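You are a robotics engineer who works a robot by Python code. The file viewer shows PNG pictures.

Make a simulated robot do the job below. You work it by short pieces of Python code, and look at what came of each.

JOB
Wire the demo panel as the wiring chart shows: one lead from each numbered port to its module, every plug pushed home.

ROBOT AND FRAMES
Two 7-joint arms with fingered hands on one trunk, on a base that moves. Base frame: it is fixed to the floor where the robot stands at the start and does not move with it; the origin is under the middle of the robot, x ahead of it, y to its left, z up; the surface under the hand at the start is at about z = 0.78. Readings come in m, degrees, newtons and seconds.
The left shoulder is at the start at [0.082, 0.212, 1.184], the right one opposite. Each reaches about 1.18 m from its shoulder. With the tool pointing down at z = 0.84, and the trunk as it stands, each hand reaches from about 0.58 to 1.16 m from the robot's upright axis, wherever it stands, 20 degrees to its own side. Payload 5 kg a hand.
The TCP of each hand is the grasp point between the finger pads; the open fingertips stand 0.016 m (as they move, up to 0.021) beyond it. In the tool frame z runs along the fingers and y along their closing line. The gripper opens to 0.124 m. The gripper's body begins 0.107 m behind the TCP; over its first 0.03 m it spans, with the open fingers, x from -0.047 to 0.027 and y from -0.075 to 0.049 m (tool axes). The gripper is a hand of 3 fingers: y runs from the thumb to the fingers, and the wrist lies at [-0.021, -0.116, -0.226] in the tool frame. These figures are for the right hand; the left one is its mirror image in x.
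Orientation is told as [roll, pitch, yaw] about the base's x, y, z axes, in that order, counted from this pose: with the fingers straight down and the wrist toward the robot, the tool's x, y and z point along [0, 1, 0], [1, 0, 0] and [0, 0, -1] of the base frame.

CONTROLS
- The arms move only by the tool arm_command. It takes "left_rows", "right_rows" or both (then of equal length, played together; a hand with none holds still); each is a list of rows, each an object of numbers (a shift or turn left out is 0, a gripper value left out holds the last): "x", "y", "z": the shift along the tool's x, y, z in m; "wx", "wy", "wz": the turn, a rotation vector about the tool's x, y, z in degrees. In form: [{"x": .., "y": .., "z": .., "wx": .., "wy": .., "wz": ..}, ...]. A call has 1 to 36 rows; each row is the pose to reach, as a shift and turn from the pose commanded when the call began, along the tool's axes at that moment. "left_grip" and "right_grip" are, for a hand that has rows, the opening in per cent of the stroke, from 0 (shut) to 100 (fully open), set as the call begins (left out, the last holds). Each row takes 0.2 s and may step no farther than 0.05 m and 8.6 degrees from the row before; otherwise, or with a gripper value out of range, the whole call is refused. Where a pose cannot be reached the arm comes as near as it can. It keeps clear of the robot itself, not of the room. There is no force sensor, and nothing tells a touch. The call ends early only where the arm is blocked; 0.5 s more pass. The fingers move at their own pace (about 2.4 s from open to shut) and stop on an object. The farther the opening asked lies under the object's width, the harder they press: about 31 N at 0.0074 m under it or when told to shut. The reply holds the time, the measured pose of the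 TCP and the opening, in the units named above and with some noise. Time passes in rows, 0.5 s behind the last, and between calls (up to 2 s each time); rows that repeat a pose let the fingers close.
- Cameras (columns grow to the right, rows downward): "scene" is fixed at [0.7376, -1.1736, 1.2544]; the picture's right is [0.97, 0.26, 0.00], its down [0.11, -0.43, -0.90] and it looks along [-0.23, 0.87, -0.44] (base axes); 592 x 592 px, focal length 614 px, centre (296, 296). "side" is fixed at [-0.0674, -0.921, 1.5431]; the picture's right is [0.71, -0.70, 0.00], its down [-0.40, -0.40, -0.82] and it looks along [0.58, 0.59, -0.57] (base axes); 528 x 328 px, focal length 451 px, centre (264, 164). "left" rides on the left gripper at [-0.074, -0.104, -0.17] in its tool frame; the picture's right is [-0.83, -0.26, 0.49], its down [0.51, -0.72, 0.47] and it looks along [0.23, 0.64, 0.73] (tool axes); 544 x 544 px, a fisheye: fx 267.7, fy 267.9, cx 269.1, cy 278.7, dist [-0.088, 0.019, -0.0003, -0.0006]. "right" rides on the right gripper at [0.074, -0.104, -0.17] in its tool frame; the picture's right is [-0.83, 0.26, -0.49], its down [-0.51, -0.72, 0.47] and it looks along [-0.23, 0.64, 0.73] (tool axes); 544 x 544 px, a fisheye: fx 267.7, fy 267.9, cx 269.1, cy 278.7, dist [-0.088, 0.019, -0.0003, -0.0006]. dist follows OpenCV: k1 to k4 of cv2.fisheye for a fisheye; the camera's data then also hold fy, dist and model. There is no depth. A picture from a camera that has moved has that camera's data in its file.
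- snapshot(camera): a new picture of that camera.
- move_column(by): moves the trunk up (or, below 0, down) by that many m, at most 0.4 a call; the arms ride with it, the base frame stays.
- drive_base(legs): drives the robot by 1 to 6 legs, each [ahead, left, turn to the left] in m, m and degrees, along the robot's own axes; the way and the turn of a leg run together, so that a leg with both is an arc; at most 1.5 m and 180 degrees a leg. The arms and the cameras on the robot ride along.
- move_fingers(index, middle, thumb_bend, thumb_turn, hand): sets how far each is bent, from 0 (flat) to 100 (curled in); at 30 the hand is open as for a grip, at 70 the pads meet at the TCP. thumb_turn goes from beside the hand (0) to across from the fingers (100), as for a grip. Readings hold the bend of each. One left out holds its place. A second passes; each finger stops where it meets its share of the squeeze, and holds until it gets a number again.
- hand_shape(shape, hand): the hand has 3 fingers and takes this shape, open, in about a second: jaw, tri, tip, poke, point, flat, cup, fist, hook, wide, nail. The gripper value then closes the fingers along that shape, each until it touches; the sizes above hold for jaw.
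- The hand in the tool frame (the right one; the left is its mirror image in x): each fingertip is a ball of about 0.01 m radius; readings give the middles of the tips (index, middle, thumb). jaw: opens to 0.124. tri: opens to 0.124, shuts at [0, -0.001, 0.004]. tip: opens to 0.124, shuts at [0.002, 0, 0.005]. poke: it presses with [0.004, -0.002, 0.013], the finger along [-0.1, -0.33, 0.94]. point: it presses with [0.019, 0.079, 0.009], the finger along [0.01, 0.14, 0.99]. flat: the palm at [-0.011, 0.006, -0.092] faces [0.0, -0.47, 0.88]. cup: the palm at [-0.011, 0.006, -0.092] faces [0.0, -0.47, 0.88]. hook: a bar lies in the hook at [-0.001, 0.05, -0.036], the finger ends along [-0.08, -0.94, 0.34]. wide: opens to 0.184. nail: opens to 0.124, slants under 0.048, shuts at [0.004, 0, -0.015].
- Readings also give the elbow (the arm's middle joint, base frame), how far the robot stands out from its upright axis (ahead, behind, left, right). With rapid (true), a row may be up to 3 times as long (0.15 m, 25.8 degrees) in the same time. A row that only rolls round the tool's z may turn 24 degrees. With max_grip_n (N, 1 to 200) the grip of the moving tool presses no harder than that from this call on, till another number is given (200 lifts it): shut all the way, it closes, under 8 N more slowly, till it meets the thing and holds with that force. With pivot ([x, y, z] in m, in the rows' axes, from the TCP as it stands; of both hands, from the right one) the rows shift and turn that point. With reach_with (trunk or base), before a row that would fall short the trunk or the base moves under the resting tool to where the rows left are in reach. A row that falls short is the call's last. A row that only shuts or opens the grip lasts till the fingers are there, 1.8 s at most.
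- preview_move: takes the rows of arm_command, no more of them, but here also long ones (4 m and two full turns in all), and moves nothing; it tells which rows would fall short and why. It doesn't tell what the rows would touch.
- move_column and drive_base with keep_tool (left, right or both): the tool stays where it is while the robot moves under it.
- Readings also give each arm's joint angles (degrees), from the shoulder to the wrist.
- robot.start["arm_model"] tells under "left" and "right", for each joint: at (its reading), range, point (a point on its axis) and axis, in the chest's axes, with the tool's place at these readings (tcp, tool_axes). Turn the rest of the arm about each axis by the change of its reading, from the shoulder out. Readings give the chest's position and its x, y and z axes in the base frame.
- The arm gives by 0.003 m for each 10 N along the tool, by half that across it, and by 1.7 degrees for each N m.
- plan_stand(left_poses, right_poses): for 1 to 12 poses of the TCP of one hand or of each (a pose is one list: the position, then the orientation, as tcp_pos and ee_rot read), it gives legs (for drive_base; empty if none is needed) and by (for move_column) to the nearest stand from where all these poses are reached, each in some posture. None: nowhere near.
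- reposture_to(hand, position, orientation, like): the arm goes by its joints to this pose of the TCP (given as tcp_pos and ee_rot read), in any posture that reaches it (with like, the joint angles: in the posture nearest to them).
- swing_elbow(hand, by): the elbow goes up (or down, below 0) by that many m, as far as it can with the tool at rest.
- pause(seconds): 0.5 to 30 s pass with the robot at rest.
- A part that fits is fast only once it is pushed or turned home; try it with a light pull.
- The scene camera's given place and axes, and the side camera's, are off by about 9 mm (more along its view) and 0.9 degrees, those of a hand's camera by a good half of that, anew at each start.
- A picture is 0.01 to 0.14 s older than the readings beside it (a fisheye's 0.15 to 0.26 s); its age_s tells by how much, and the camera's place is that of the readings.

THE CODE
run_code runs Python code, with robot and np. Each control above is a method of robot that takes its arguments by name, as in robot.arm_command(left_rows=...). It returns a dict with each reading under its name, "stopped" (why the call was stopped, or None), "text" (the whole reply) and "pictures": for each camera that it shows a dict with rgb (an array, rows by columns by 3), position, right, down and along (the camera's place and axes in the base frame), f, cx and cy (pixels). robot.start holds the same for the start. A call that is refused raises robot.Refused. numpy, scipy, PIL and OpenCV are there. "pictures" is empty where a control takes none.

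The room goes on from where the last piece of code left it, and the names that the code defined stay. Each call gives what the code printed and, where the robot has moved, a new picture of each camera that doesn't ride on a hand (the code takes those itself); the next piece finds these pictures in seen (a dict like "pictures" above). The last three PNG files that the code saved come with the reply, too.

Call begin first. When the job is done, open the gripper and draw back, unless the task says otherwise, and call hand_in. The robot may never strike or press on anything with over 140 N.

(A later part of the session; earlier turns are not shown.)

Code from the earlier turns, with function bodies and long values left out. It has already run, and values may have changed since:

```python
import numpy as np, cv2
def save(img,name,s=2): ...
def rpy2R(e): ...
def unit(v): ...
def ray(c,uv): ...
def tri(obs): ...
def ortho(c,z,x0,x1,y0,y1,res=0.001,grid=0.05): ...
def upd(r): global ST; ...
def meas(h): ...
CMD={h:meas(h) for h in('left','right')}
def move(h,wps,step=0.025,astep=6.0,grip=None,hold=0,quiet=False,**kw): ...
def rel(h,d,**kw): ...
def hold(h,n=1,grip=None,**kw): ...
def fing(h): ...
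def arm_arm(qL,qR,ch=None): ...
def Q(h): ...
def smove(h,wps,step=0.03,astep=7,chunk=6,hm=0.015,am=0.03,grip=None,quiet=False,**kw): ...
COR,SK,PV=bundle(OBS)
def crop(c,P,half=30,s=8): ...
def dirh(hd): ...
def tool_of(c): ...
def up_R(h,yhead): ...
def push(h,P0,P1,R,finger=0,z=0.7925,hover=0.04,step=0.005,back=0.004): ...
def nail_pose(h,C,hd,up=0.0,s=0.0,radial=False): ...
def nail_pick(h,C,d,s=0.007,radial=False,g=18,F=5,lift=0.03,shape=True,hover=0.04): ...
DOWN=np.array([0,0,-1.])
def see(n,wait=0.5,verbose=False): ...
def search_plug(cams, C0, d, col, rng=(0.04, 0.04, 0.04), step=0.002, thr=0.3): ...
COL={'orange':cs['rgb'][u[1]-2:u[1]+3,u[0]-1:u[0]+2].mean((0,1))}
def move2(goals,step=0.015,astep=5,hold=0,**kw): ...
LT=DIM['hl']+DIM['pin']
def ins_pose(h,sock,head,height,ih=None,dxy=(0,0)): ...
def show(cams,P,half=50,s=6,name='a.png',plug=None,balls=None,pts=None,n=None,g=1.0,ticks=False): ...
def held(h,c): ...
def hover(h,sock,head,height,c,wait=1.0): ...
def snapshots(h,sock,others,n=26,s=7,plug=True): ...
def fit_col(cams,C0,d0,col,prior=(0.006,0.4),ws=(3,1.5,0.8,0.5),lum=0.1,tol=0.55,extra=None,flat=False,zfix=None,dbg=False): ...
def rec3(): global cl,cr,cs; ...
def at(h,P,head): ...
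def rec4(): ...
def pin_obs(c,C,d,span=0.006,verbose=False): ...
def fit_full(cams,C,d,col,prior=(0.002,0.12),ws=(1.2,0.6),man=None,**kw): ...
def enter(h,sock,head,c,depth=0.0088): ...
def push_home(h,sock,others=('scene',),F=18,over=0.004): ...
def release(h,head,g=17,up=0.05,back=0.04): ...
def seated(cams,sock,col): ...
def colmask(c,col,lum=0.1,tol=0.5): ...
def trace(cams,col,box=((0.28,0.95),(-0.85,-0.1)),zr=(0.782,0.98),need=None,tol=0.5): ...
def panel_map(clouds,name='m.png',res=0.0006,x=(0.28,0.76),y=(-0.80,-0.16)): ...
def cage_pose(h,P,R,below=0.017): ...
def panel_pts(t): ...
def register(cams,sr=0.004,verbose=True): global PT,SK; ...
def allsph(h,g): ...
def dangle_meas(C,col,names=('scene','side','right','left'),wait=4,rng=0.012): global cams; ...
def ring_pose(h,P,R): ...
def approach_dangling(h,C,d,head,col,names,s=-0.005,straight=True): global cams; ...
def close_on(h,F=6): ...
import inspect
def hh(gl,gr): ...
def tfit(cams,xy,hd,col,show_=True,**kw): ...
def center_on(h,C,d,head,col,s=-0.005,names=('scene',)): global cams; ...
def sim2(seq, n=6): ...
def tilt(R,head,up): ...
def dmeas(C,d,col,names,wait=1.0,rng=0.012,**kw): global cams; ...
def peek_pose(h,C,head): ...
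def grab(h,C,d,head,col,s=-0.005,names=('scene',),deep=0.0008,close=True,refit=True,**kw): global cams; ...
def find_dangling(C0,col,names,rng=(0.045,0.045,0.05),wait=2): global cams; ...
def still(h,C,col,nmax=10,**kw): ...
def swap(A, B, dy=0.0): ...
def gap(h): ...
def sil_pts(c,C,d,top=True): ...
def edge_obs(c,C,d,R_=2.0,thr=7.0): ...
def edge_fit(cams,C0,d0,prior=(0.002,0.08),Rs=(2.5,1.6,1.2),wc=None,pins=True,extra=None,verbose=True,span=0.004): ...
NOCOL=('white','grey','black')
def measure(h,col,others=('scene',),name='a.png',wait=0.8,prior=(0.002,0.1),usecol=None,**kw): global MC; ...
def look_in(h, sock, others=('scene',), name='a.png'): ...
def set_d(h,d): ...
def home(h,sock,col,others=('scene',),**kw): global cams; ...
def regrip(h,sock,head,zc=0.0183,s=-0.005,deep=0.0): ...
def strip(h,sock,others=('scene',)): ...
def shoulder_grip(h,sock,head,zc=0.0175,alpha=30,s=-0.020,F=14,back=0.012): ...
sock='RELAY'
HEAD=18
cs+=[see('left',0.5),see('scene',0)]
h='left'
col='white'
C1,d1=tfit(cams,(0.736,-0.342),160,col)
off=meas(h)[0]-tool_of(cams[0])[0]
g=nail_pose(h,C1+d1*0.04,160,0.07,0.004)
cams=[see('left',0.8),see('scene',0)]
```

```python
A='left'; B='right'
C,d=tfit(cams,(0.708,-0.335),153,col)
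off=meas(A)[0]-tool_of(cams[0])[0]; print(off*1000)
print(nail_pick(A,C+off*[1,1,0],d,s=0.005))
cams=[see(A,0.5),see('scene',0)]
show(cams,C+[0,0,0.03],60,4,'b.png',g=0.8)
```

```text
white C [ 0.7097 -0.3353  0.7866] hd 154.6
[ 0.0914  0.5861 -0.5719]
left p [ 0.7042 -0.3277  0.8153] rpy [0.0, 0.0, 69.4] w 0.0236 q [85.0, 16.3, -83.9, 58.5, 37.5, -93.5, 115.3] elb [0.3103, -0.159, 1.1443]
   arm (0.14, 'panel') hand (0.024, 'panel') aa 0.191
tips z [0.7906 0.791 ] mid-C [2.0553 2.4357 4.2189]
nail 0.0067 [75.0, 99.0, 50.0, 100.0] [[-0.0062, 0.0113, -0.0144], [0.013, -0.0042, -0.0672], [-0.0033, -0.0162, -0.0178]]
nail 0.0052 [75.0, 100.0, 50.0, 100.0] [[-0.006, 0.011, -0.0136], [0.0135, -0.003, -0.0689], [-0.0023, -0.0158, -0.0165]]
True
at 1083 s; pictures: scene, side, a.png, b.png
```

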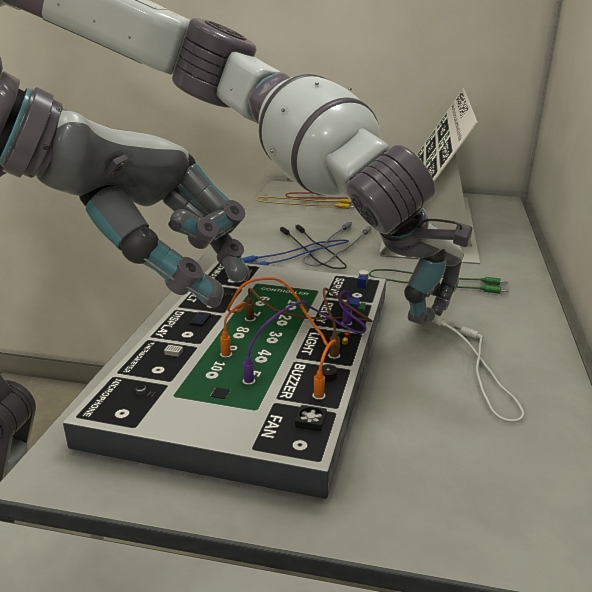

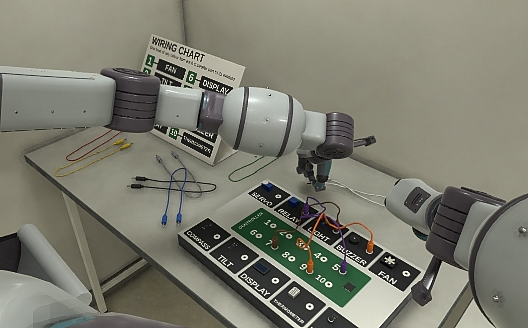

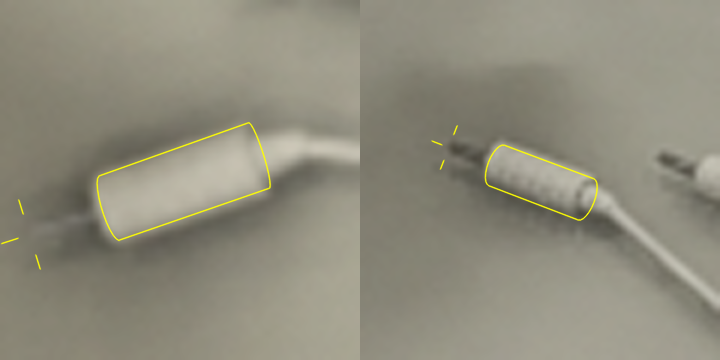

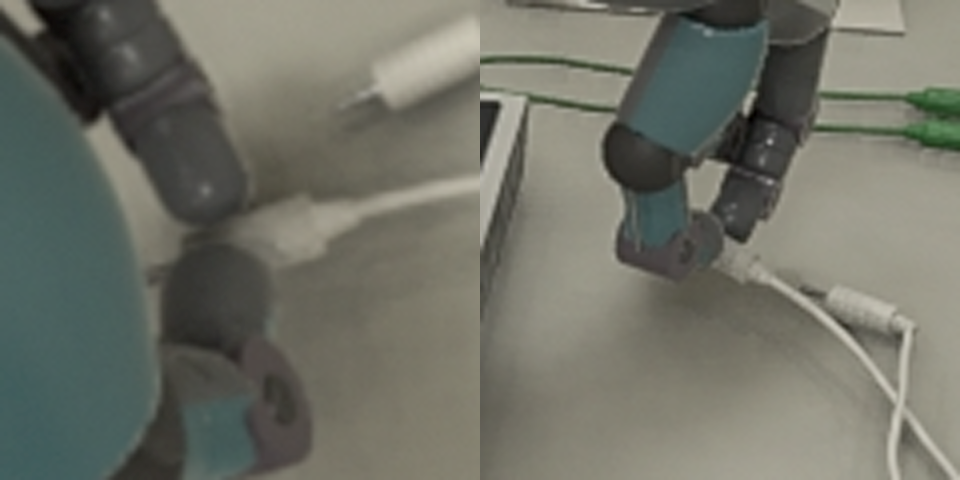

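```python
W=[(np.array([0.72,-0.37,0.90]),rpy2R([0,0,60])),(np.array([0.75,-0.41,1.02]),rpy2R([0,-10,35])),(np.array([0.75,-0.40,1.16]),rpy2R([0,-22,20])),(np.array([0.75,-0.38,1.30]),rpy2R([0,-30,10])),(np.array([0.73,-0.38,1.42]),rpy2R([0,-40,0])),(np.array([0.68,-0.42,1.42]),rpy2R([0,-40,0]))]
print(smove(A,W,step=0.015,astep=4)); fing(A)
C0=np.array([0.667,-0.45,0.99])
print(smove(B,[peek_pose(B,C0+[-0.05,0,0],-10)],quiet=True))
cams=[see('scene',2),see('right',0),see('side',0),see('left',0)]
show(cams,C0,50,5,'a.png',plug=(C0,DOWN),g=1.0,ticks=True,n=4)
```

```text
left p [ 0.6798 -0.4179  1.4215] rpy [0.0, -40.2, -0.3] w 0.0045 q [120.9, 36.3, -81.4, 104.4, 31.4, -74.4, 72.6] elb [0.2693, -0.0026, 1.414]
   arm (0.37, 'lwall') hand (0.217, 'wall') aa 0.373
True
nail 0.0045 [75.0, 100.0, 50.0, 100.0] [[-0.0059, 0.0101, -0.0138], [0.0135, -0.003, -0.0689], [-0.0027, -0.0155, -0.018]]
True
at 1100 s; pictures: scene, side, a.png
```

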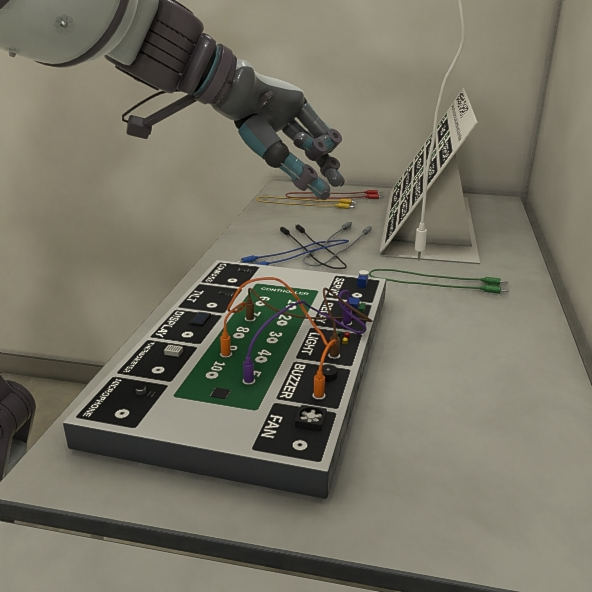

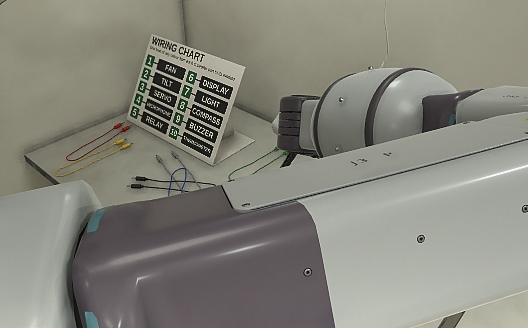

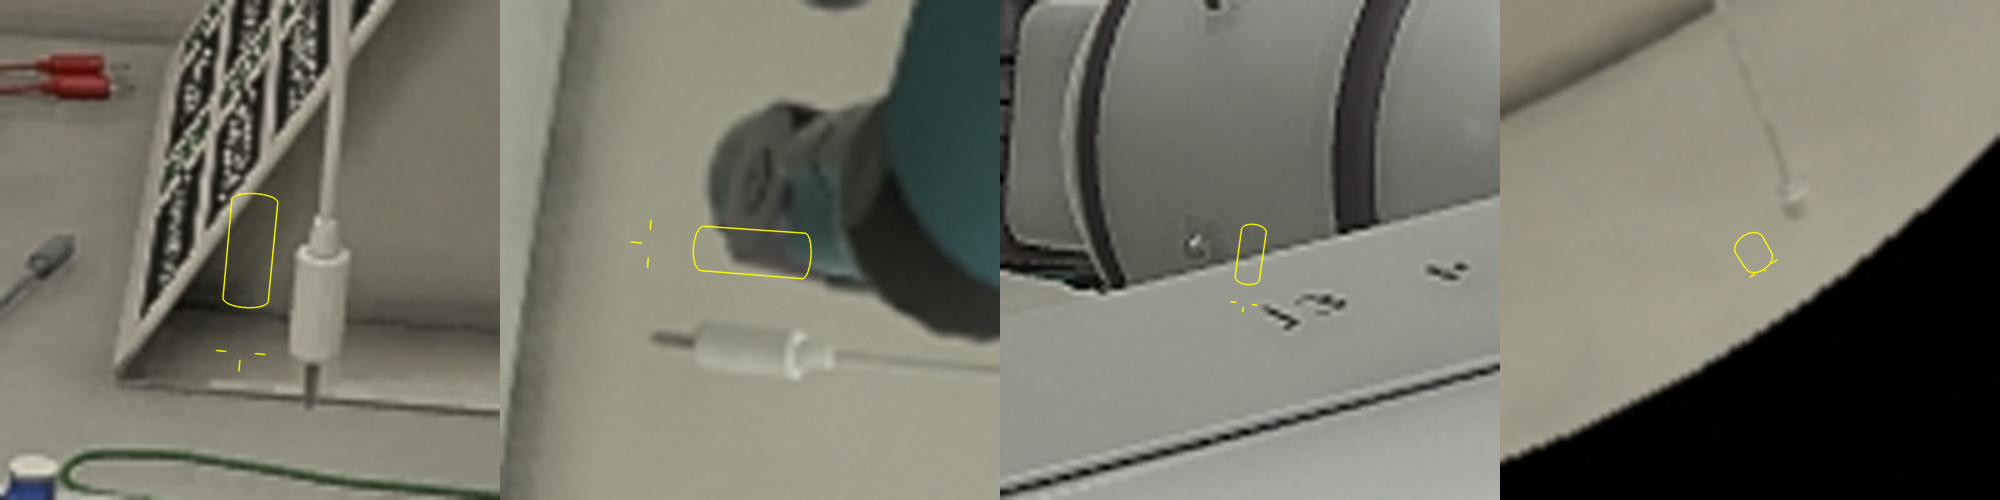

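```python
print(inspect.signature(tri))
def clk(cams,P,half,s,pts):
    A_=np.zeros((3,3)); b=np.zeros(3); L=[]
    for i,x,y in pts:
        c=cams[i]; _,_,inv=crop(c,P,half,s); r=ray(c,inv((x,y))); M=np.eye(3)-np.outer(r,r); A_+=M; b+=M@c['position']; L.append((M,c['position']))
    X=np.linalg.solve(A_,b); print('tri',X.round(4),'miss mm',[round(float(np.linalg.norm(M@(X-o))*1000),1) for M,o in L]); return X
T=clk(cams,C0,50,5,[(0,310,408),(1,152,337)]); Cc=clk(cams,C0,50,5,[(0,320,302),(1,252,349)])
d=unit(unit(T-Cc)+DOWN); C=T-d*LT
def dmeas(C,d,col,names,wait=1.0,rng=0.012,**kw):
    global cams
    cams=[see(n,wait if i==0 else 0) for i,n in enumerate(names)]
    if col not in NOCOL:
        if rng: C,sc=search_plug(cams,C,d,COL[col],rng=(rng,rng,rng),step=0.002)
        C,d=fit_col(cams,C,d,col,ws=(1.0,0.5),prior=(0.004,0.15),**kw)
        C,d=edge_fit(cams,C,d,prior=(0.002,0.06),Rs=(1.5,1.2),verbose=False)
    else: C,d=edge_fit(cams,C,d,prior=(0.003,0.08),Rs=(3,2,1.2),verbose=True)
    print('C',C.round(4),'d',d.round(2),'nr',[c.get('nr') for c in cams]); return C,d
def still(h,C,col,nmax=10,d=DOWN,**kw):
    H=[]
    for k in range(nmax):
        C,d=dmeas(C,d,col,(h,'scene'),0.7,0.012 if k==0 else 0.004,**kw); H.append(C)
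        if len(H)>=3 and max(np.linalg.norm(H[-1]-H[-2]),np.linalg.norm(H[-1]-H[-3]))<0.0009: return C,d,True
    return np.mean(H[-4:],0),d,False
C,d=edge_fit(cams[:2],C,d)
g=peek_pose(B,C,-10); print(smove(B,[(g[0]+[0,0,0.008],g[1])],quiet=True))
C,d,ok=still(B,C,col,d=d); print(ok)
show(cams,C,30,7,'a.png',plug=(C,d),g=1.0,ticks=True)
```

```text
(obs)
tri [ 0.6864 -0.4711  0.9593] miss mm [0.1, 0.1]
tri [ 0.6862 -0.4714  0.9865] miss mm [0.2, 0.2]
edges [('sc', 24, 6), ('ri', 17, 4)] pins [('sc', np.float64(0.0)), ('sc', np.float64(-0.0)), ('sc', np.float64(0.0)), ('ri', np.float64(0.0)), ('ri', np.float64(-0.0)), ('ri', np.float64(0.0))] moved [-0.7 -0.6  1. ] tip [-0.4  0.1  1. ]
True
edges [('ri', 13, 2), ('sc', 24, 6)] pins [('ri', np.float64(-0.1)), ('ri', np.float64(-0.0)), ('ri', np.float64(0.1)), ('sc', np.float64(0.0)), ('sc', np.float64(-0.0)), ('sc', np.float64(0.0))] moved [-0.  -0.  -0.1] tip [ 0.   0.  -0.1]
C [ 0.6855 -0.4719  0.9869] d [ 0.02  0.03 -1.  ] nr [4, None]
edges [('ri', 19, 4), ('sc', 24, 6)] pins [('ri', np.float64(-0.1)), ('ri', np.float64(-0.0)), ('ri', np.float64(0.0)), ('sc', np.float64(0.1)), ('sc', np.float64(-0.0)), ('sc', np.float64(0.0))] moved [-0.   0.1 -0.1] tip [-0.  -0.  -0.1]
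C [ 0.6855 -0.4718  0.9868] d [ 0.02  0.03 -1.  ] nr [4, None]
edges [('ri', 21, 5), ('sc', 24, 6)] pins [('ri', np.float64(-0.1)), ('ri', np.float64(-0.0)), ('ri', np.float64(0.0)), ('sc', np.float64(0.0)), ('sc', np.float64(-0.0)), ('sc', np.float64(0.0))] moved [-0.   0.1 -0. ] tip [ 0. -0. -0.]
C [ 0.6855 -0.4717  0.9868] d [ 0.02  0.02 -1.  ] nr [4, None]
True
at 1103 s; pictures: scene, side, a.png
```

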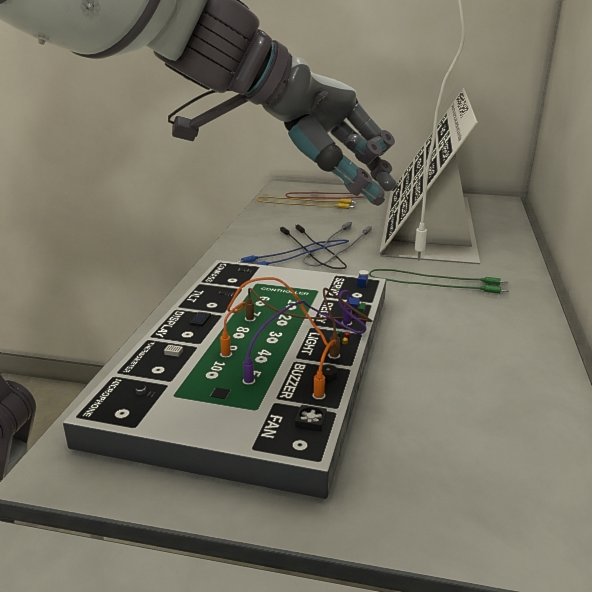

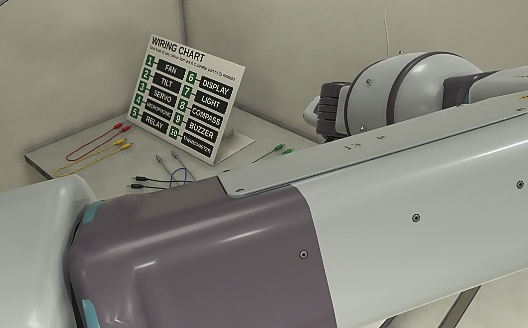

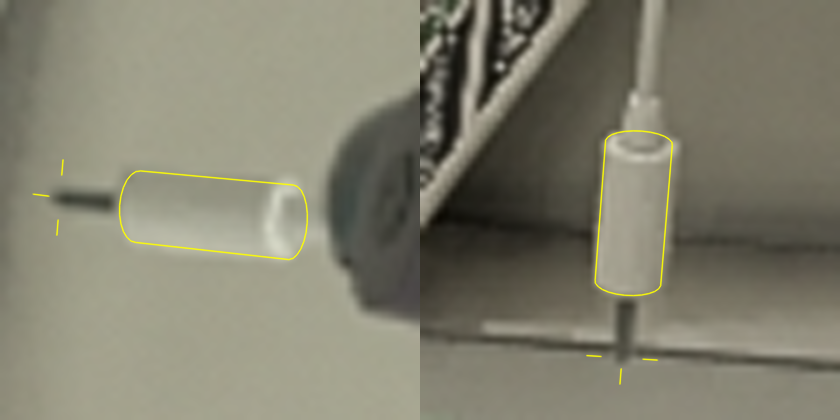

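```python
src=inspect.getsource(grab).replace("C1,d1=fit_col(cams[:1],C,d,col,ws=(1.2,0.5),prior=(0.002,0.02),**kw)","C1,d1=edge_fit(cams[:1],C,d,prior=(0.002,0.02),verbose=False)"); exec(src); GRAB_SRC=src
ok=grab(B,C,d,-10,col); print(ok)
measure(B,col,('scene',))
```

```text
plug moved [0.  0.2 0.3] err [-0.1  0.6  1.4] nr 2
tip 0.0131 [67.0, 100.0, 67.0, 100.0] [[0.0026, 0.0141, 0.0033], [-0.0118, -0.0026, -0.0717], [-0.0004, -0.0138, 0.0025]]
True
edges [('ri', 10, 4), ('sc', 10, 4)] pins [('ri', np.float64(0.0)), ('ri', np.float64(0.0)), ('ri', np.float64(-0.0)), ('sc', np.float64(-0.0)), ('sc', np.float64(0.1))] moved [ 1.5  1.7 -1.6] tip [ 1.3 -0.7 -1.5]
IH (array([0.005 , 0.001 , 0.0084]), array([ 0.6798, -0.1801,  0.7109])) tip change mm [ 0.1 -0.6  2. ] nr [2, None] d [ 0.014 -0.073 -0.997] gap 0.0279
at 1112 s; pictures: scene, side, b.png, a.png
```

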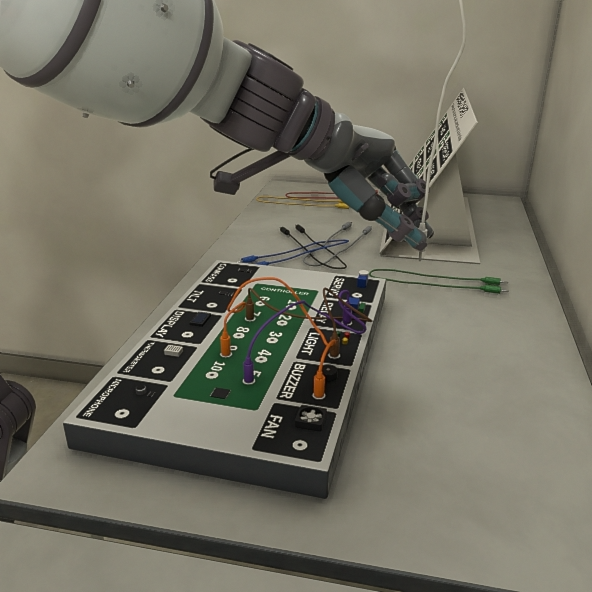

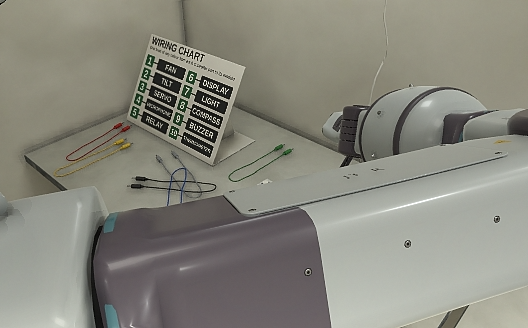

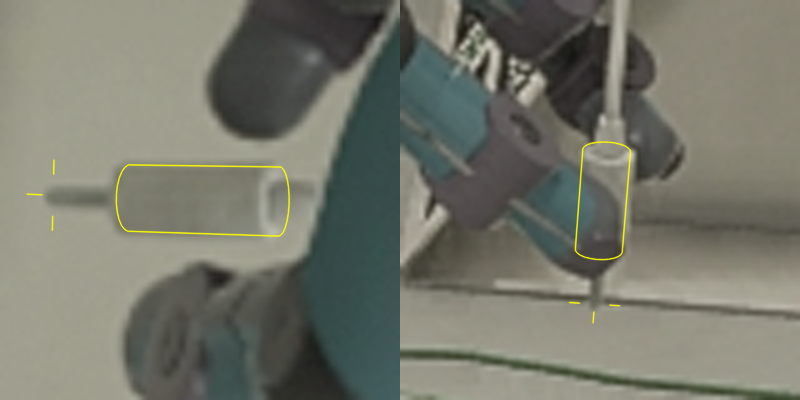

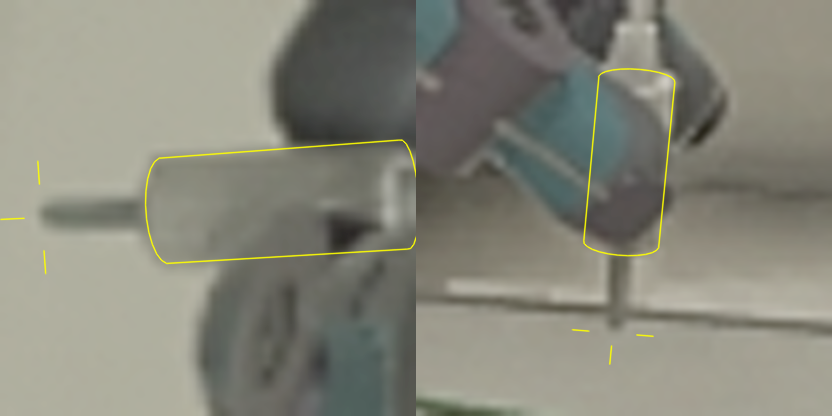

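```python
ok=swap(A,B); print(ok)
if ok:
    C0=np.array([0.66,-0.41,1.0])
    print(smove(A,[peek_pose(A,C0+[-0.04,0,0.008],10)],quiet=True))
    cams=[see('scene',2),see('left',0),see('side',0),see('right',0)]
    show(cams,C0,50,5,'a.png',plug=(C0,DOWN),g=1.0,ticks=True,n=4)
```

```text
nail 0.0045 [75.0, 100.0, 50.0, 100.0] [[-0.0059, 0.0101, -0.0138], [0.0135, -0.003, -0.0689], [-0.0027, -0.0155, -0.018]]
tip 0.0126 [66.0, 100.0, 67.0, 100.0] [[0.0024, 0.0145, 0.0045], [-0.0118, -0.0026, -0.0717], [0.0011, -0.013, 0.0033]]
True
True
at 1134 s; pictures: scene, side, a.png
```

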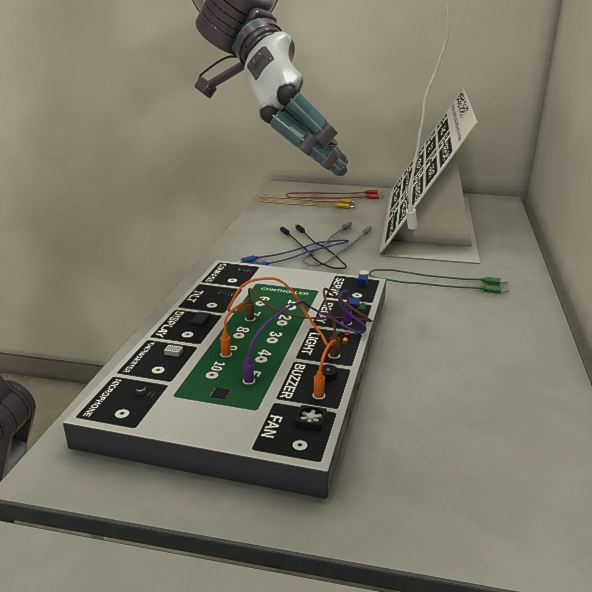

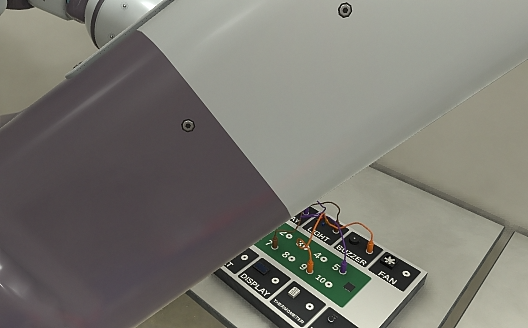

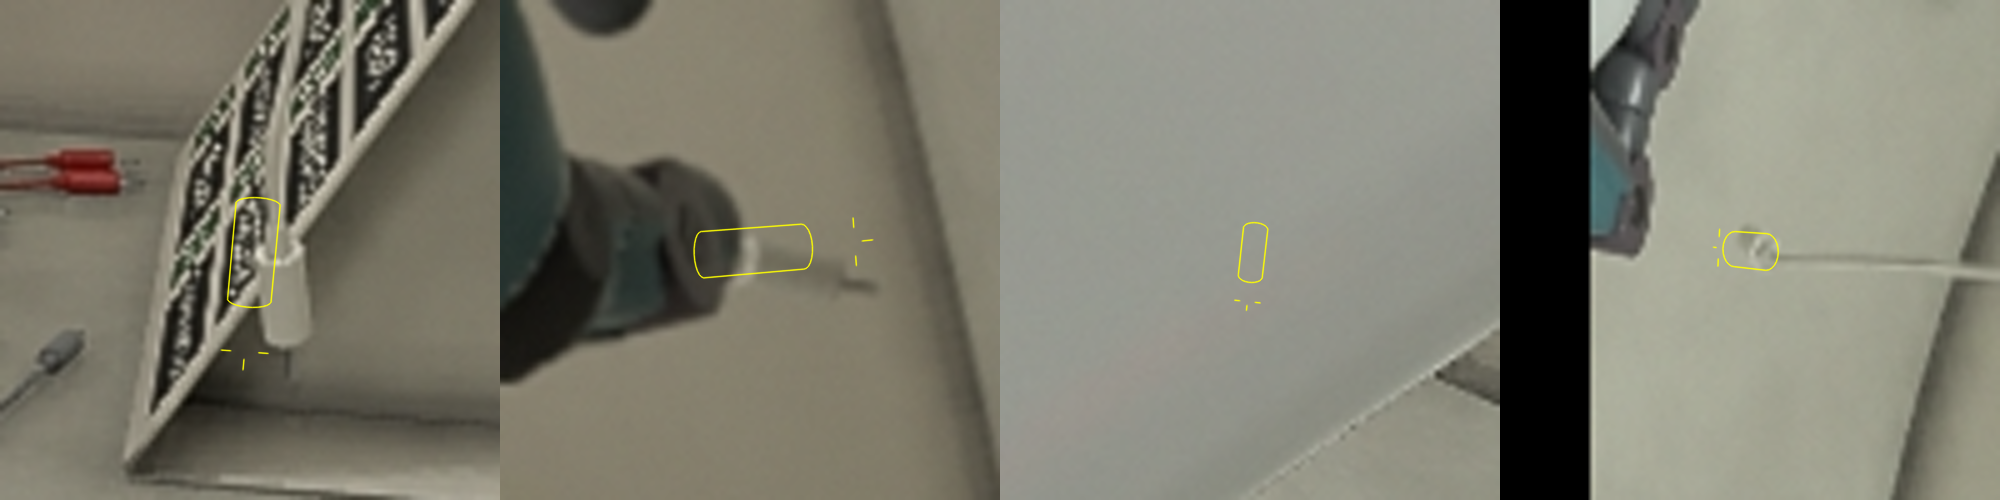

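```python
T=clk(cams,C0,50,5,[(0,291,380),(1,377,290)]); U=clk(cams,C0,50,5,[(0,280,250),(1,238,258)])
d=unit(T-U); C=T-d*LT; print(np.linalg.norm(T-U),d)
C,d=edge_fit(cams[:2],C,d)
g=peek_pose(A,C,10); print(smove(A,[(g[0]+[0,0,0.008],g[1])],quiet=True))
C,d,ok=still(A,C,col,d=d); print(ok)
show(cams,C,30,7,'a.png',plug=(C,d),g=1.0,ticks=True)
```

```text
tri [ 0.6719 -0.3994  0.9629] miss mm [0.2, 0.2]
tri [ 0.6666 -0.41    1.0012] miss mm [0.0, 0.0]
0.040077869767702404 [ 0.1319  0.2653 -0.9551]
edges [('sc', 23, 6), ('le', 8, 4)] pins [('le', np.float64(-0.2)), ('le', np.float64(0.1)), ('le', np.float64(0.0))] moved [-0.2  0.6  0.1] tip [-0.7  0.  -0.1]
True
edges [('le', 12, 3), ('sc', 22, 5)] pins [('le', np.float64(-0.1)), ('le', np.float64(0.0)), ('le', np.float64(0.1))] moved [-0.2  0.7 -0.1] tip [-0.3  0.5 -0.1]
C [ 0.6679 -0.4052  0.9885] d [ 0.11  0.24 -0.97] nr [9, None]
edges [('le', 7, 1), ('sc', 22, 5)] pins [('le', np.float64(-0.1)), ('le', np.float64(0.0)), ('le', np.float64(0.0))] moved [-0.  -0.1  0. ] tip [0.  0.  0.1]
C [ 0.6679 -0.4052  0.9885] d [ 0.12  0.24 -0.96] nr [9, None]
edges [('le', 11, 3), ('sc', 23, 6)] pins [('le', np.float64(-0.2)), ('le', np.float64(0.0)), ('le', np.float64(0.1))] moved [-0.1  0.1 -0. ] tip [ 0.1 -0.3 -0.1]
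C [ 0.6678 -0.4051  0.9885] d [ 0.12  0.23 -0.97] nr [9, None]
True
at 1138 s; pictures: scene, side, a.png
```

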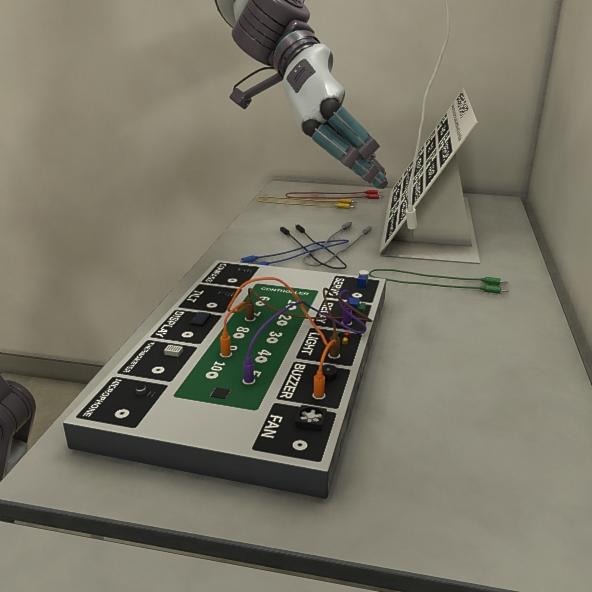

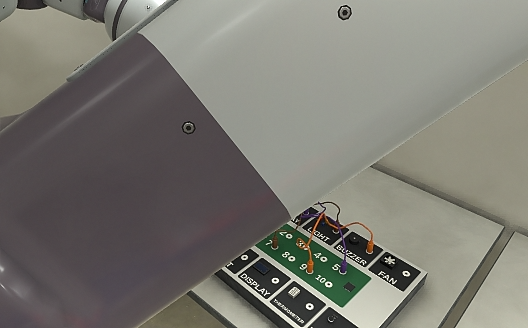

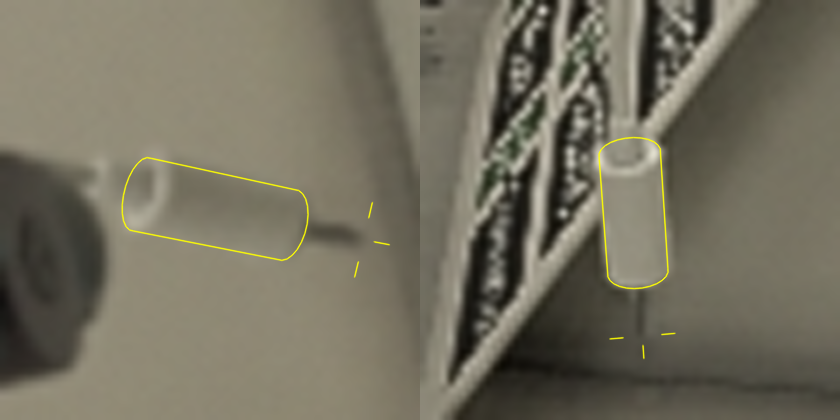

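```python
ok=grab(A,C,d,10,col); print(ok)
if ok:
    measure(A,col,('scene',),name='c.png')
    HL=10; HR=-10
    S=[{'right':at('right',[0.62,-0.54,1.18],HR),'left':at('left',[0.68,-0.33,0.99],HL)},
       {'right':at('right',[0.53,-0.50,0.985],HR),'left':at('left',[0.66,-0.31,0.99],HL)}]
    o=sim2(S+[{'right':ins_pose('right','3',HR,-0.014)}])
    for G in S:
        ok=move2(G,step=0.02); print(ok,round(arm_arm(Q('left'),Q('right')),3))
        if not ok: break
    measure('right',col,('scene','left'))
    save(np.hstack([MC[2]['rgb'],MC[0]['rgb']]),'b.png',1.6)
```

```text
plug moved [-0.2 -0.5 -0.2] err [ 0.4  0.1 -0.4] nr 5
tip 0.0065 [66.0, 100.0, 68.0, 100.0] [[-0.0028, 0.0134, 0.0047], [0.0126, -0.0041, -0.0706], [0.0001, -0.0141, 0.0036]]
True
edges [('le', 11, 4), ('sc', 5, 4)] pins [('le', np.float64(-0.0)), ('le', np.float64(-0.0)), ('le', np.float64(0.0))] moved [0.6 0.3 0.4] tip [-1.   3.5  1. ]
IH (array([-0.0047, -0.0012,  0.0083]), array([-0.687 , -0.2208,  0.6923])) tip change mm [ 0.4 -3.7 -0.7] nr [5, None] d [ 0.073  0.296 -0.952] gap 0.0275
{'aa': 0.16, 'env': (0.161, 'panel'), 'ok': True, 'jm': 16, 'dmax': 0.348, 'qL': array([ 111.,   49., -113.,   99.,   25.,  -10.,   18.]), 'qR': array([ 144.,   41., -131.,  111.,   43.,  -15.,   24.])}
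{'aa': 0.093, 'env': (0.186, 'panel'), 'ok': True, 'jm': 21, 'dmax': 0.271, 'qL': array([ 111.,   53., -113.,  102.,   25.,  -10.,   17.]), 'qR': array([ 112.,   47., -114.,  121.,   10.,  -34.,   35.])}
{'aa': 0.113, 'env': (0.01, 'panel'), 'ok': True, 'jm': 24, 'dmax': 0.295, 'qL': array([ 111.,   53., -113.,  102.,   25.,  -10.,   17.]), 'qR': array([  89.,   43., -110.,  113.,  -13.,  -35.,   42.])}
True 0.161
True 0.106
edges [('ri', 9, 4), ('sc', 15, 6), ('le', 10, 4)] pins [('ri', np.float64(0.1)), ('ri', np.float64(0.0)), ('ri', np.float64(-0.1)), ('le', np.float64(-0.1)), ('le', np.float64(-0.1)), ('le', np.float64(-0.1))] moved [ 0.2  0.7 -0.2] tip [ 0.2  2.4 -0.1]
IH (array([0.0052, 0.0017, 0.0087]), array([ 0.6948, -0.1199,  0.7091])) tip change mm [0.6 2.3 0.2] nr [9, None, 3] d [ 0.001  0.066 -0.998] gap 0.0275
at 1153 s; pictures: scene, side, c.png, a.png, b.png
```

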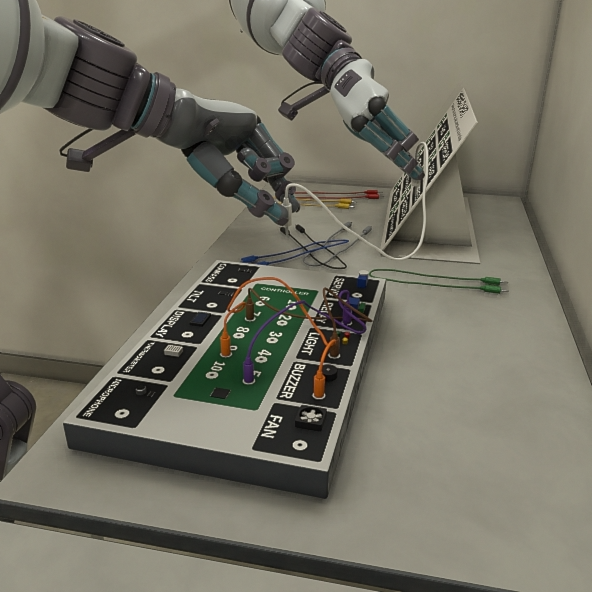

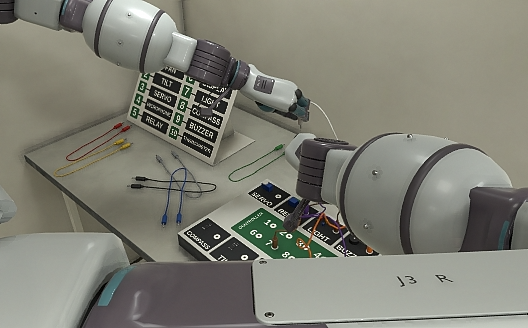

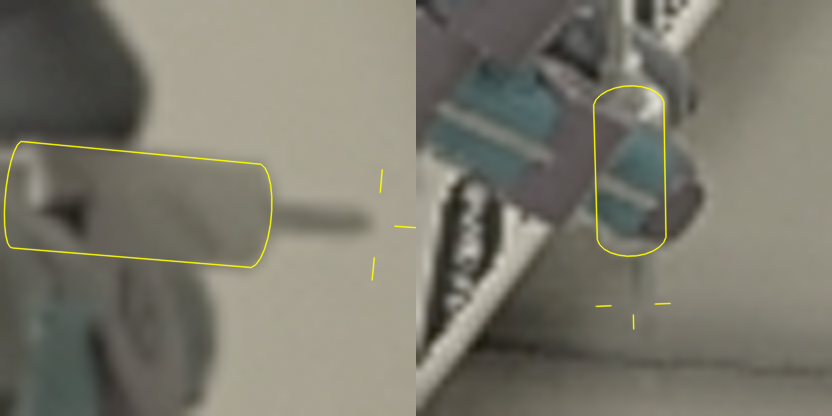

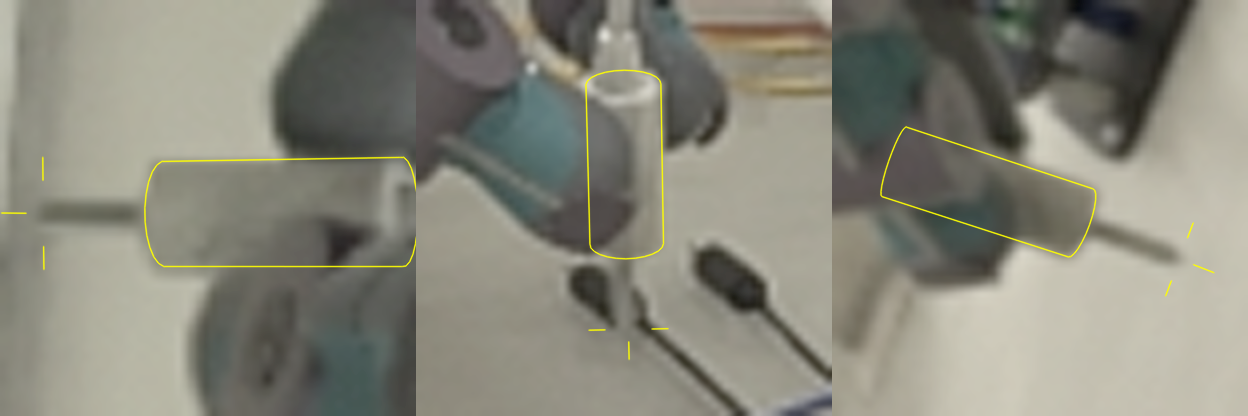

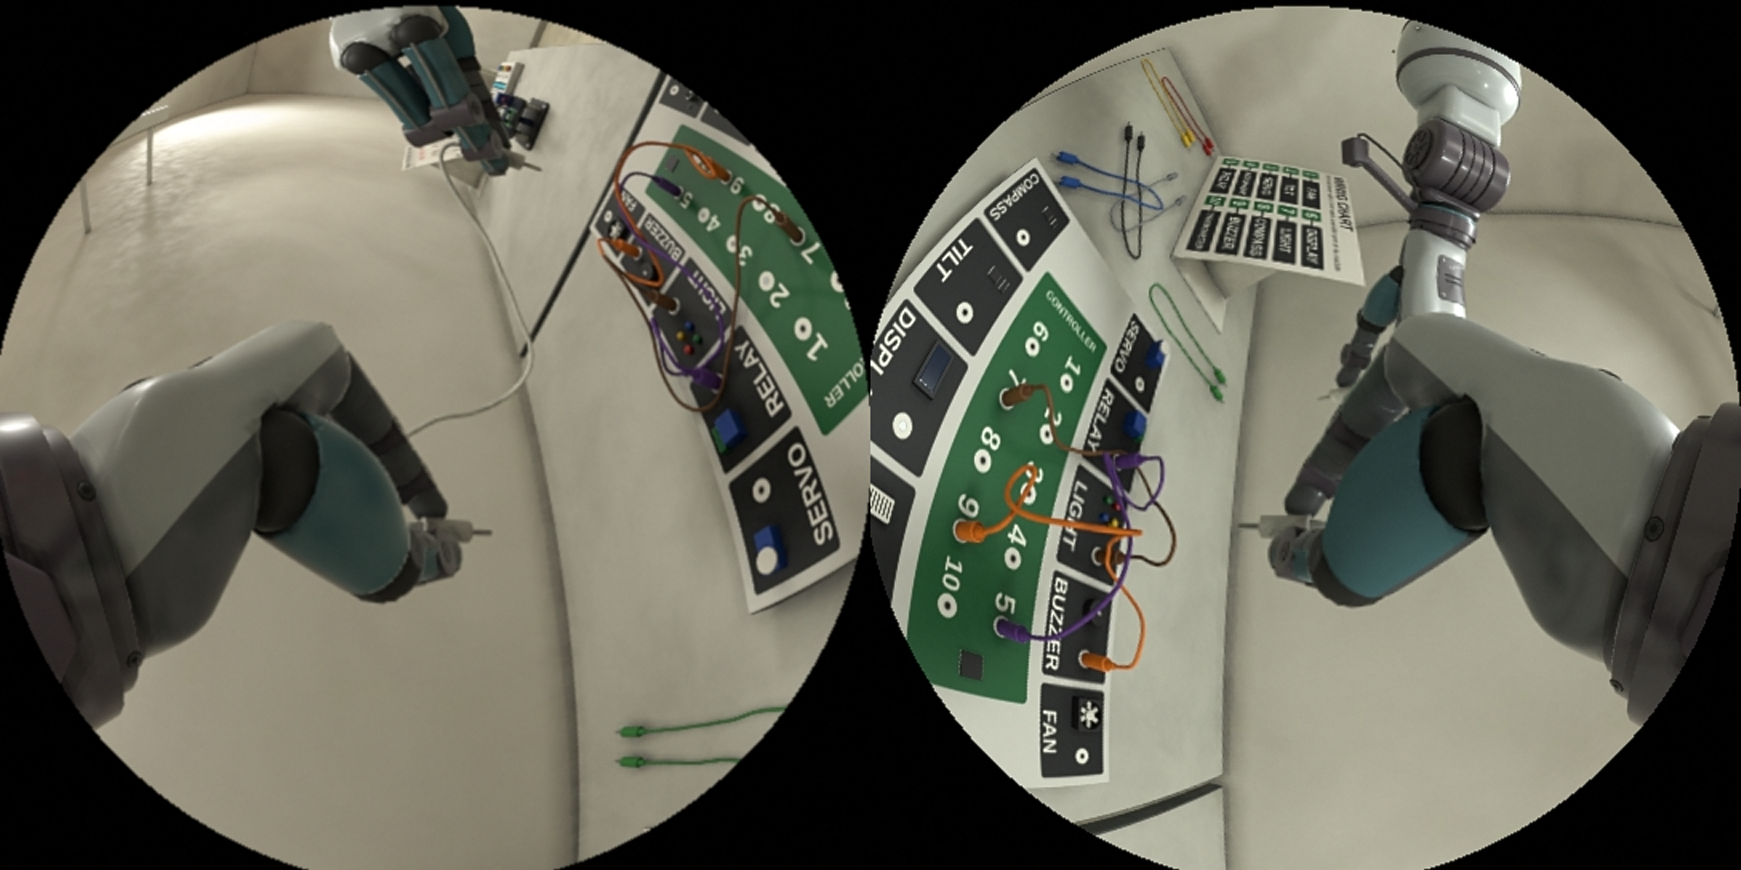

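```python
h='right'; sock='3'; HEAD=-10
def approach(h,sock,head,via,col,others=('scene',),prior=(0.001,0.04)):
    global cs
    if not smove(h,[at(h,P,head) for P in via]+[ins_pose(h,sock,head,0.014)],step=0.01,hm=0.004,quiet=True): return False
    measure(h,col,others,name='b.png',usecol=False,prior=prior,Rs=(2.2,1.5,1.2))
    cl=hover(h,sock,head,0.006,MC[0],wait=0.6); cl=hover(h,sock,head,0.002,cl,wait=0.6)
    cs=look_in(h,sock,others); return True
print(approach(h,sock,HEAD,[[0.515,-0.465,0.92],[0.515,-0.468,0.86]],col,('scene','left')))
```

```text
edges [('ri', 7, 4), ('sc', 9, 3), ('le', 0, 0)] pins [('ri', np.float64(0.0)), ('ri', np.float64(-0.0)), ('sc', np.float64(-0.4)), ('sc', np.float64(-0.1)), ('sc', np.float64(0.0))] moved [-0.3  0.2 -0.3] tip [-0.9 -0.8 -0.3]
IH (array([0.0056, 0.0018, 0.0087]), array([ 0.7032, -0.1605,  0.6926])) tip change mm [ 0.7 -1.  -0.4] nr [10, None, 3] d [-0.026 -0.031 -0.999] gap 0.0275
tip-sock [0.2 0.3 6.9] d [ 0.001 -0.007 -1.   ] w 0.0126 nr 10
tip-sock [ 0.2 -0.2  1.4] d [-0.002  0.001 -1.   ] w 0.0126 nr 9
model tip-sock [ 0.2 -0.2  1.4] nr 9 gap 0.0275
True
at 1162 s; pictures: scene, side, b.png, a.png
```

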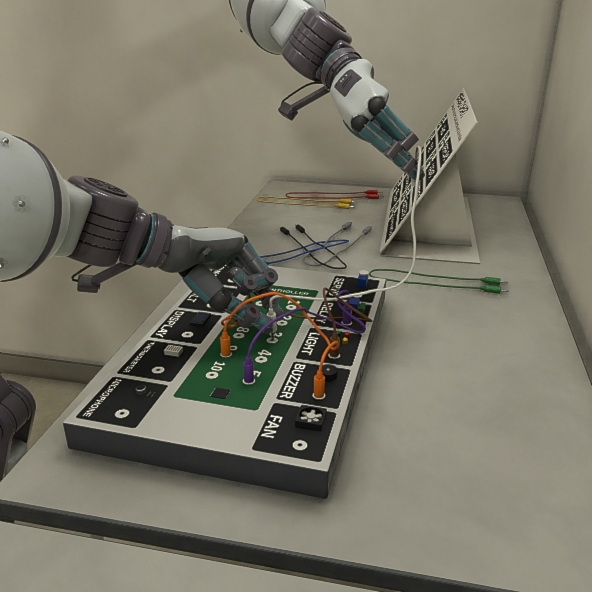

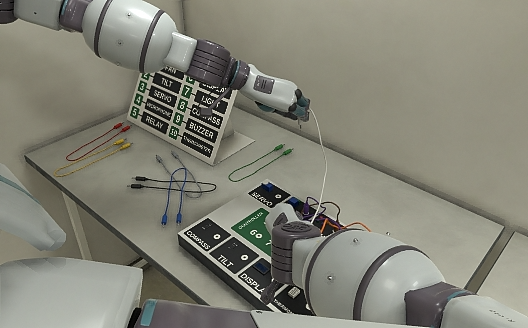

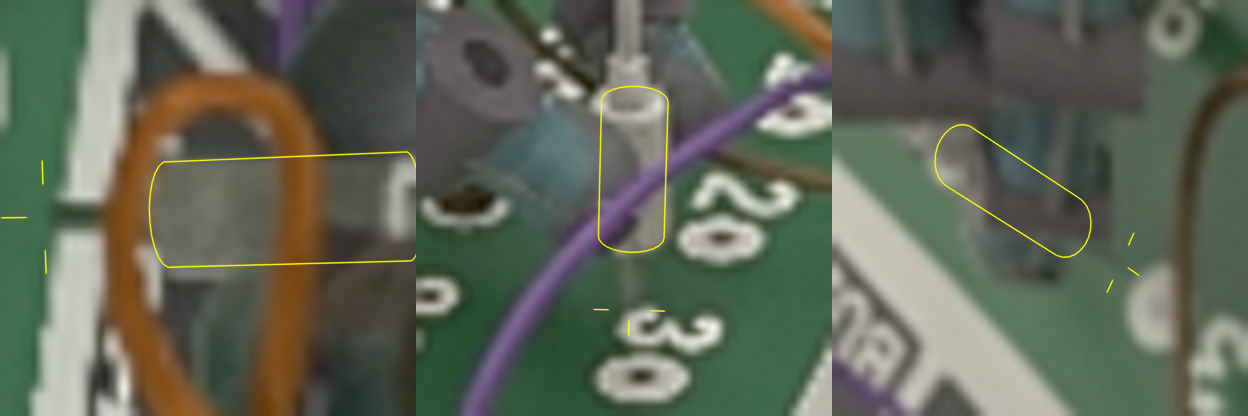

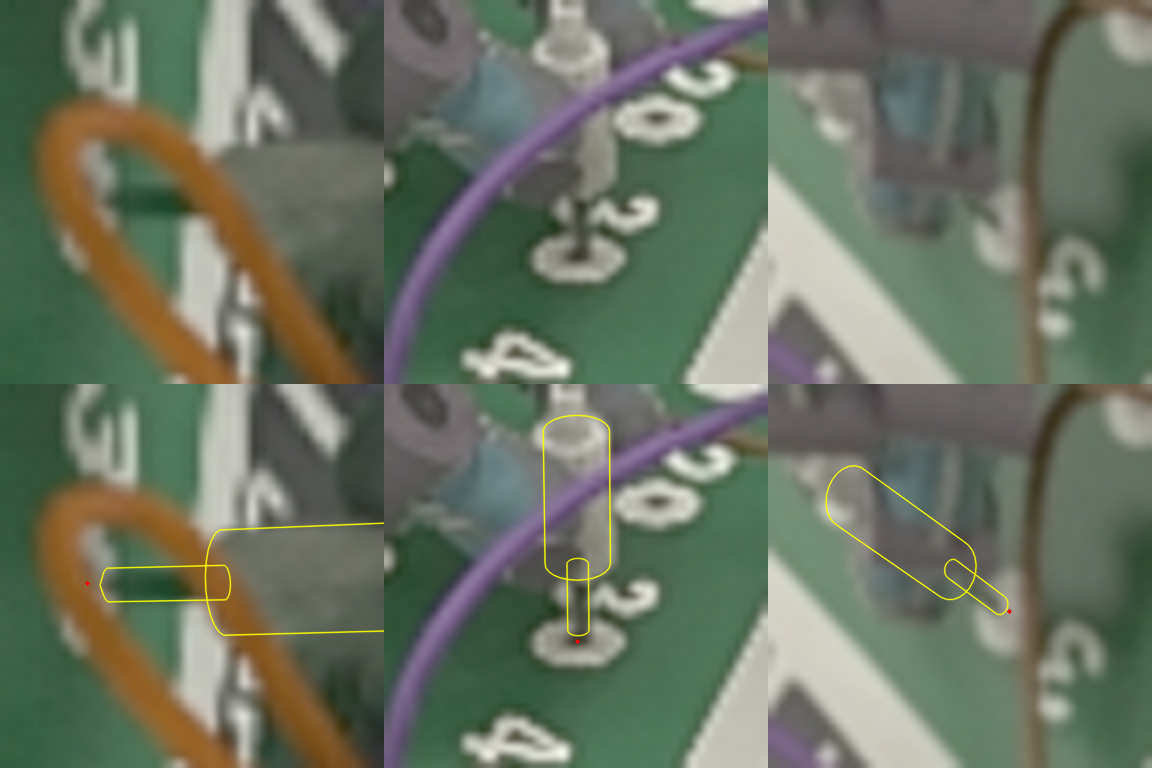

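```python
def enter(h,sock,head,c,depth=0.0088):
    C,d=held(h,c); e=C+d*LT-SK[sock]
    if np.hypot(e[0],e[1])>0.0011:
        c=hover(h,sock,head,0.0018,c,wait=0.6); C,d=held(h,c); e=C+d*LT-SK[sock]
    rel(h,[-e[0]*0.5,-e[1]*0.5,-(e[2]+depth)],step=0.0015,hold=1,quiet=True); return c
enter(h,sock,HEAD,cs[0]); cs=look_in(h,sock,('scene',))
```

```text
model tip-sock [-0.7  0.9 -7.5] nr 7 gap 0.0279
at 1164 s; pictures: scene, side, a.png
```

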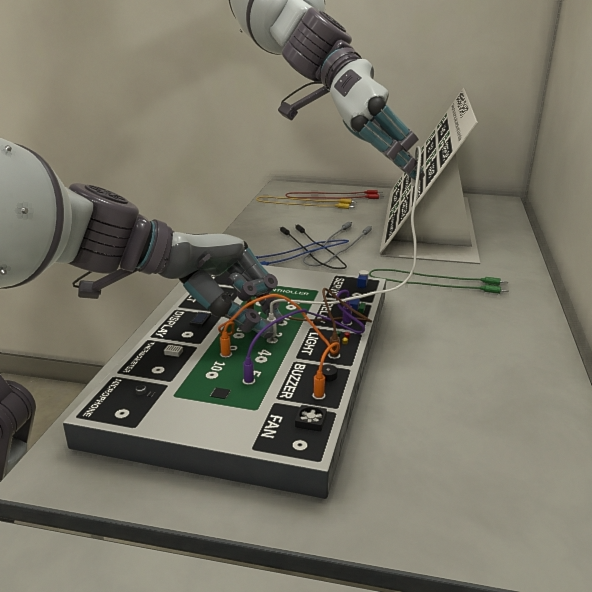

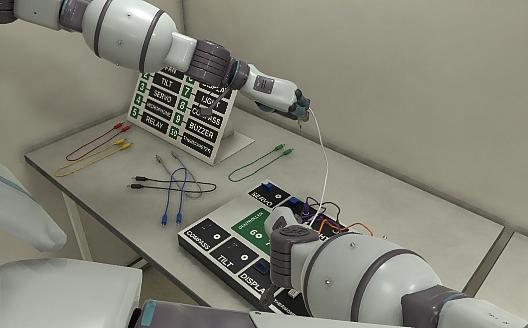

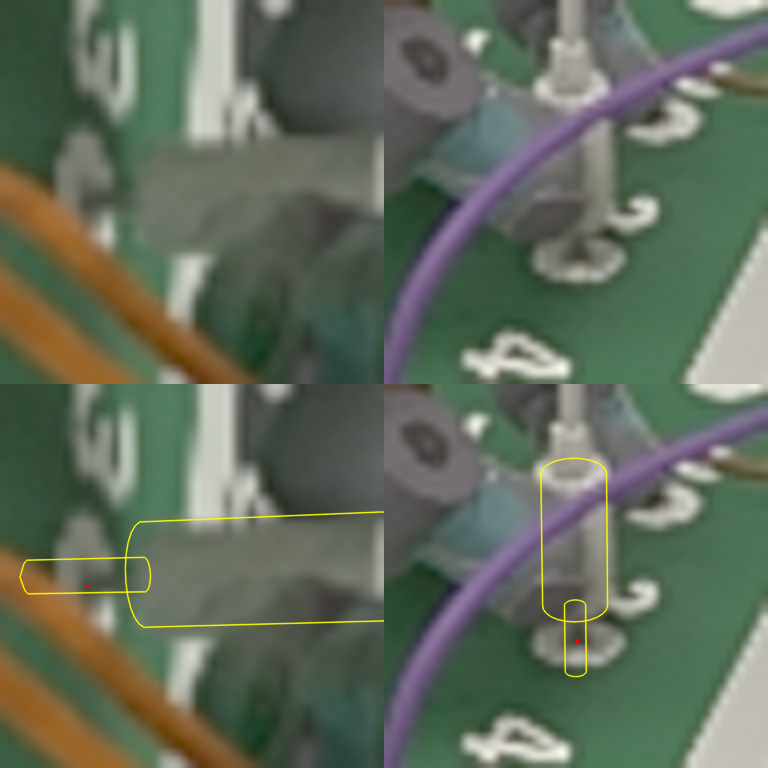

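```python
def push_home(h,sock,others=('scene',),F=12,over=0.004):
    ims=[]
    hold(h,1,0,max_grip_n=F); hold(h,1)
    c=see(h,0.5); C,d=held(h,c); e=C+d*LT-SK[sock]; lat_=np.r_[-e[:2]*0.8,0]; p,R=CMD[h]
    move(h,[(p+lat_+[0,0,-0.001],R),(p+lat_+[0,0,-(e[2]+0.014+over)],R)],step=0.0015,hold=2,quiet=True); ims.append(snapshots(h,sock,others))
    rel(h,[0,0,over*0.7],step=0.002,quiet=True); return ims
home(h,sock,col,('scene',),F=12)
```

```text
model tip-sock [ -1.3   0.4 -15.8] w 0.01 nr 7 [ 0.0028  0.0144  0.0052 -0.0038 -0.0114  0.0021]
edges [('ri', 9, 1)] pins [] moved [-0.   0.3 -0.9] tip [-0.1  0.4 -0.9]
3 seated centre mm [-0.   0.3 12.9] nr 8
at 1170 s; pictures: scene, side, a.png
```

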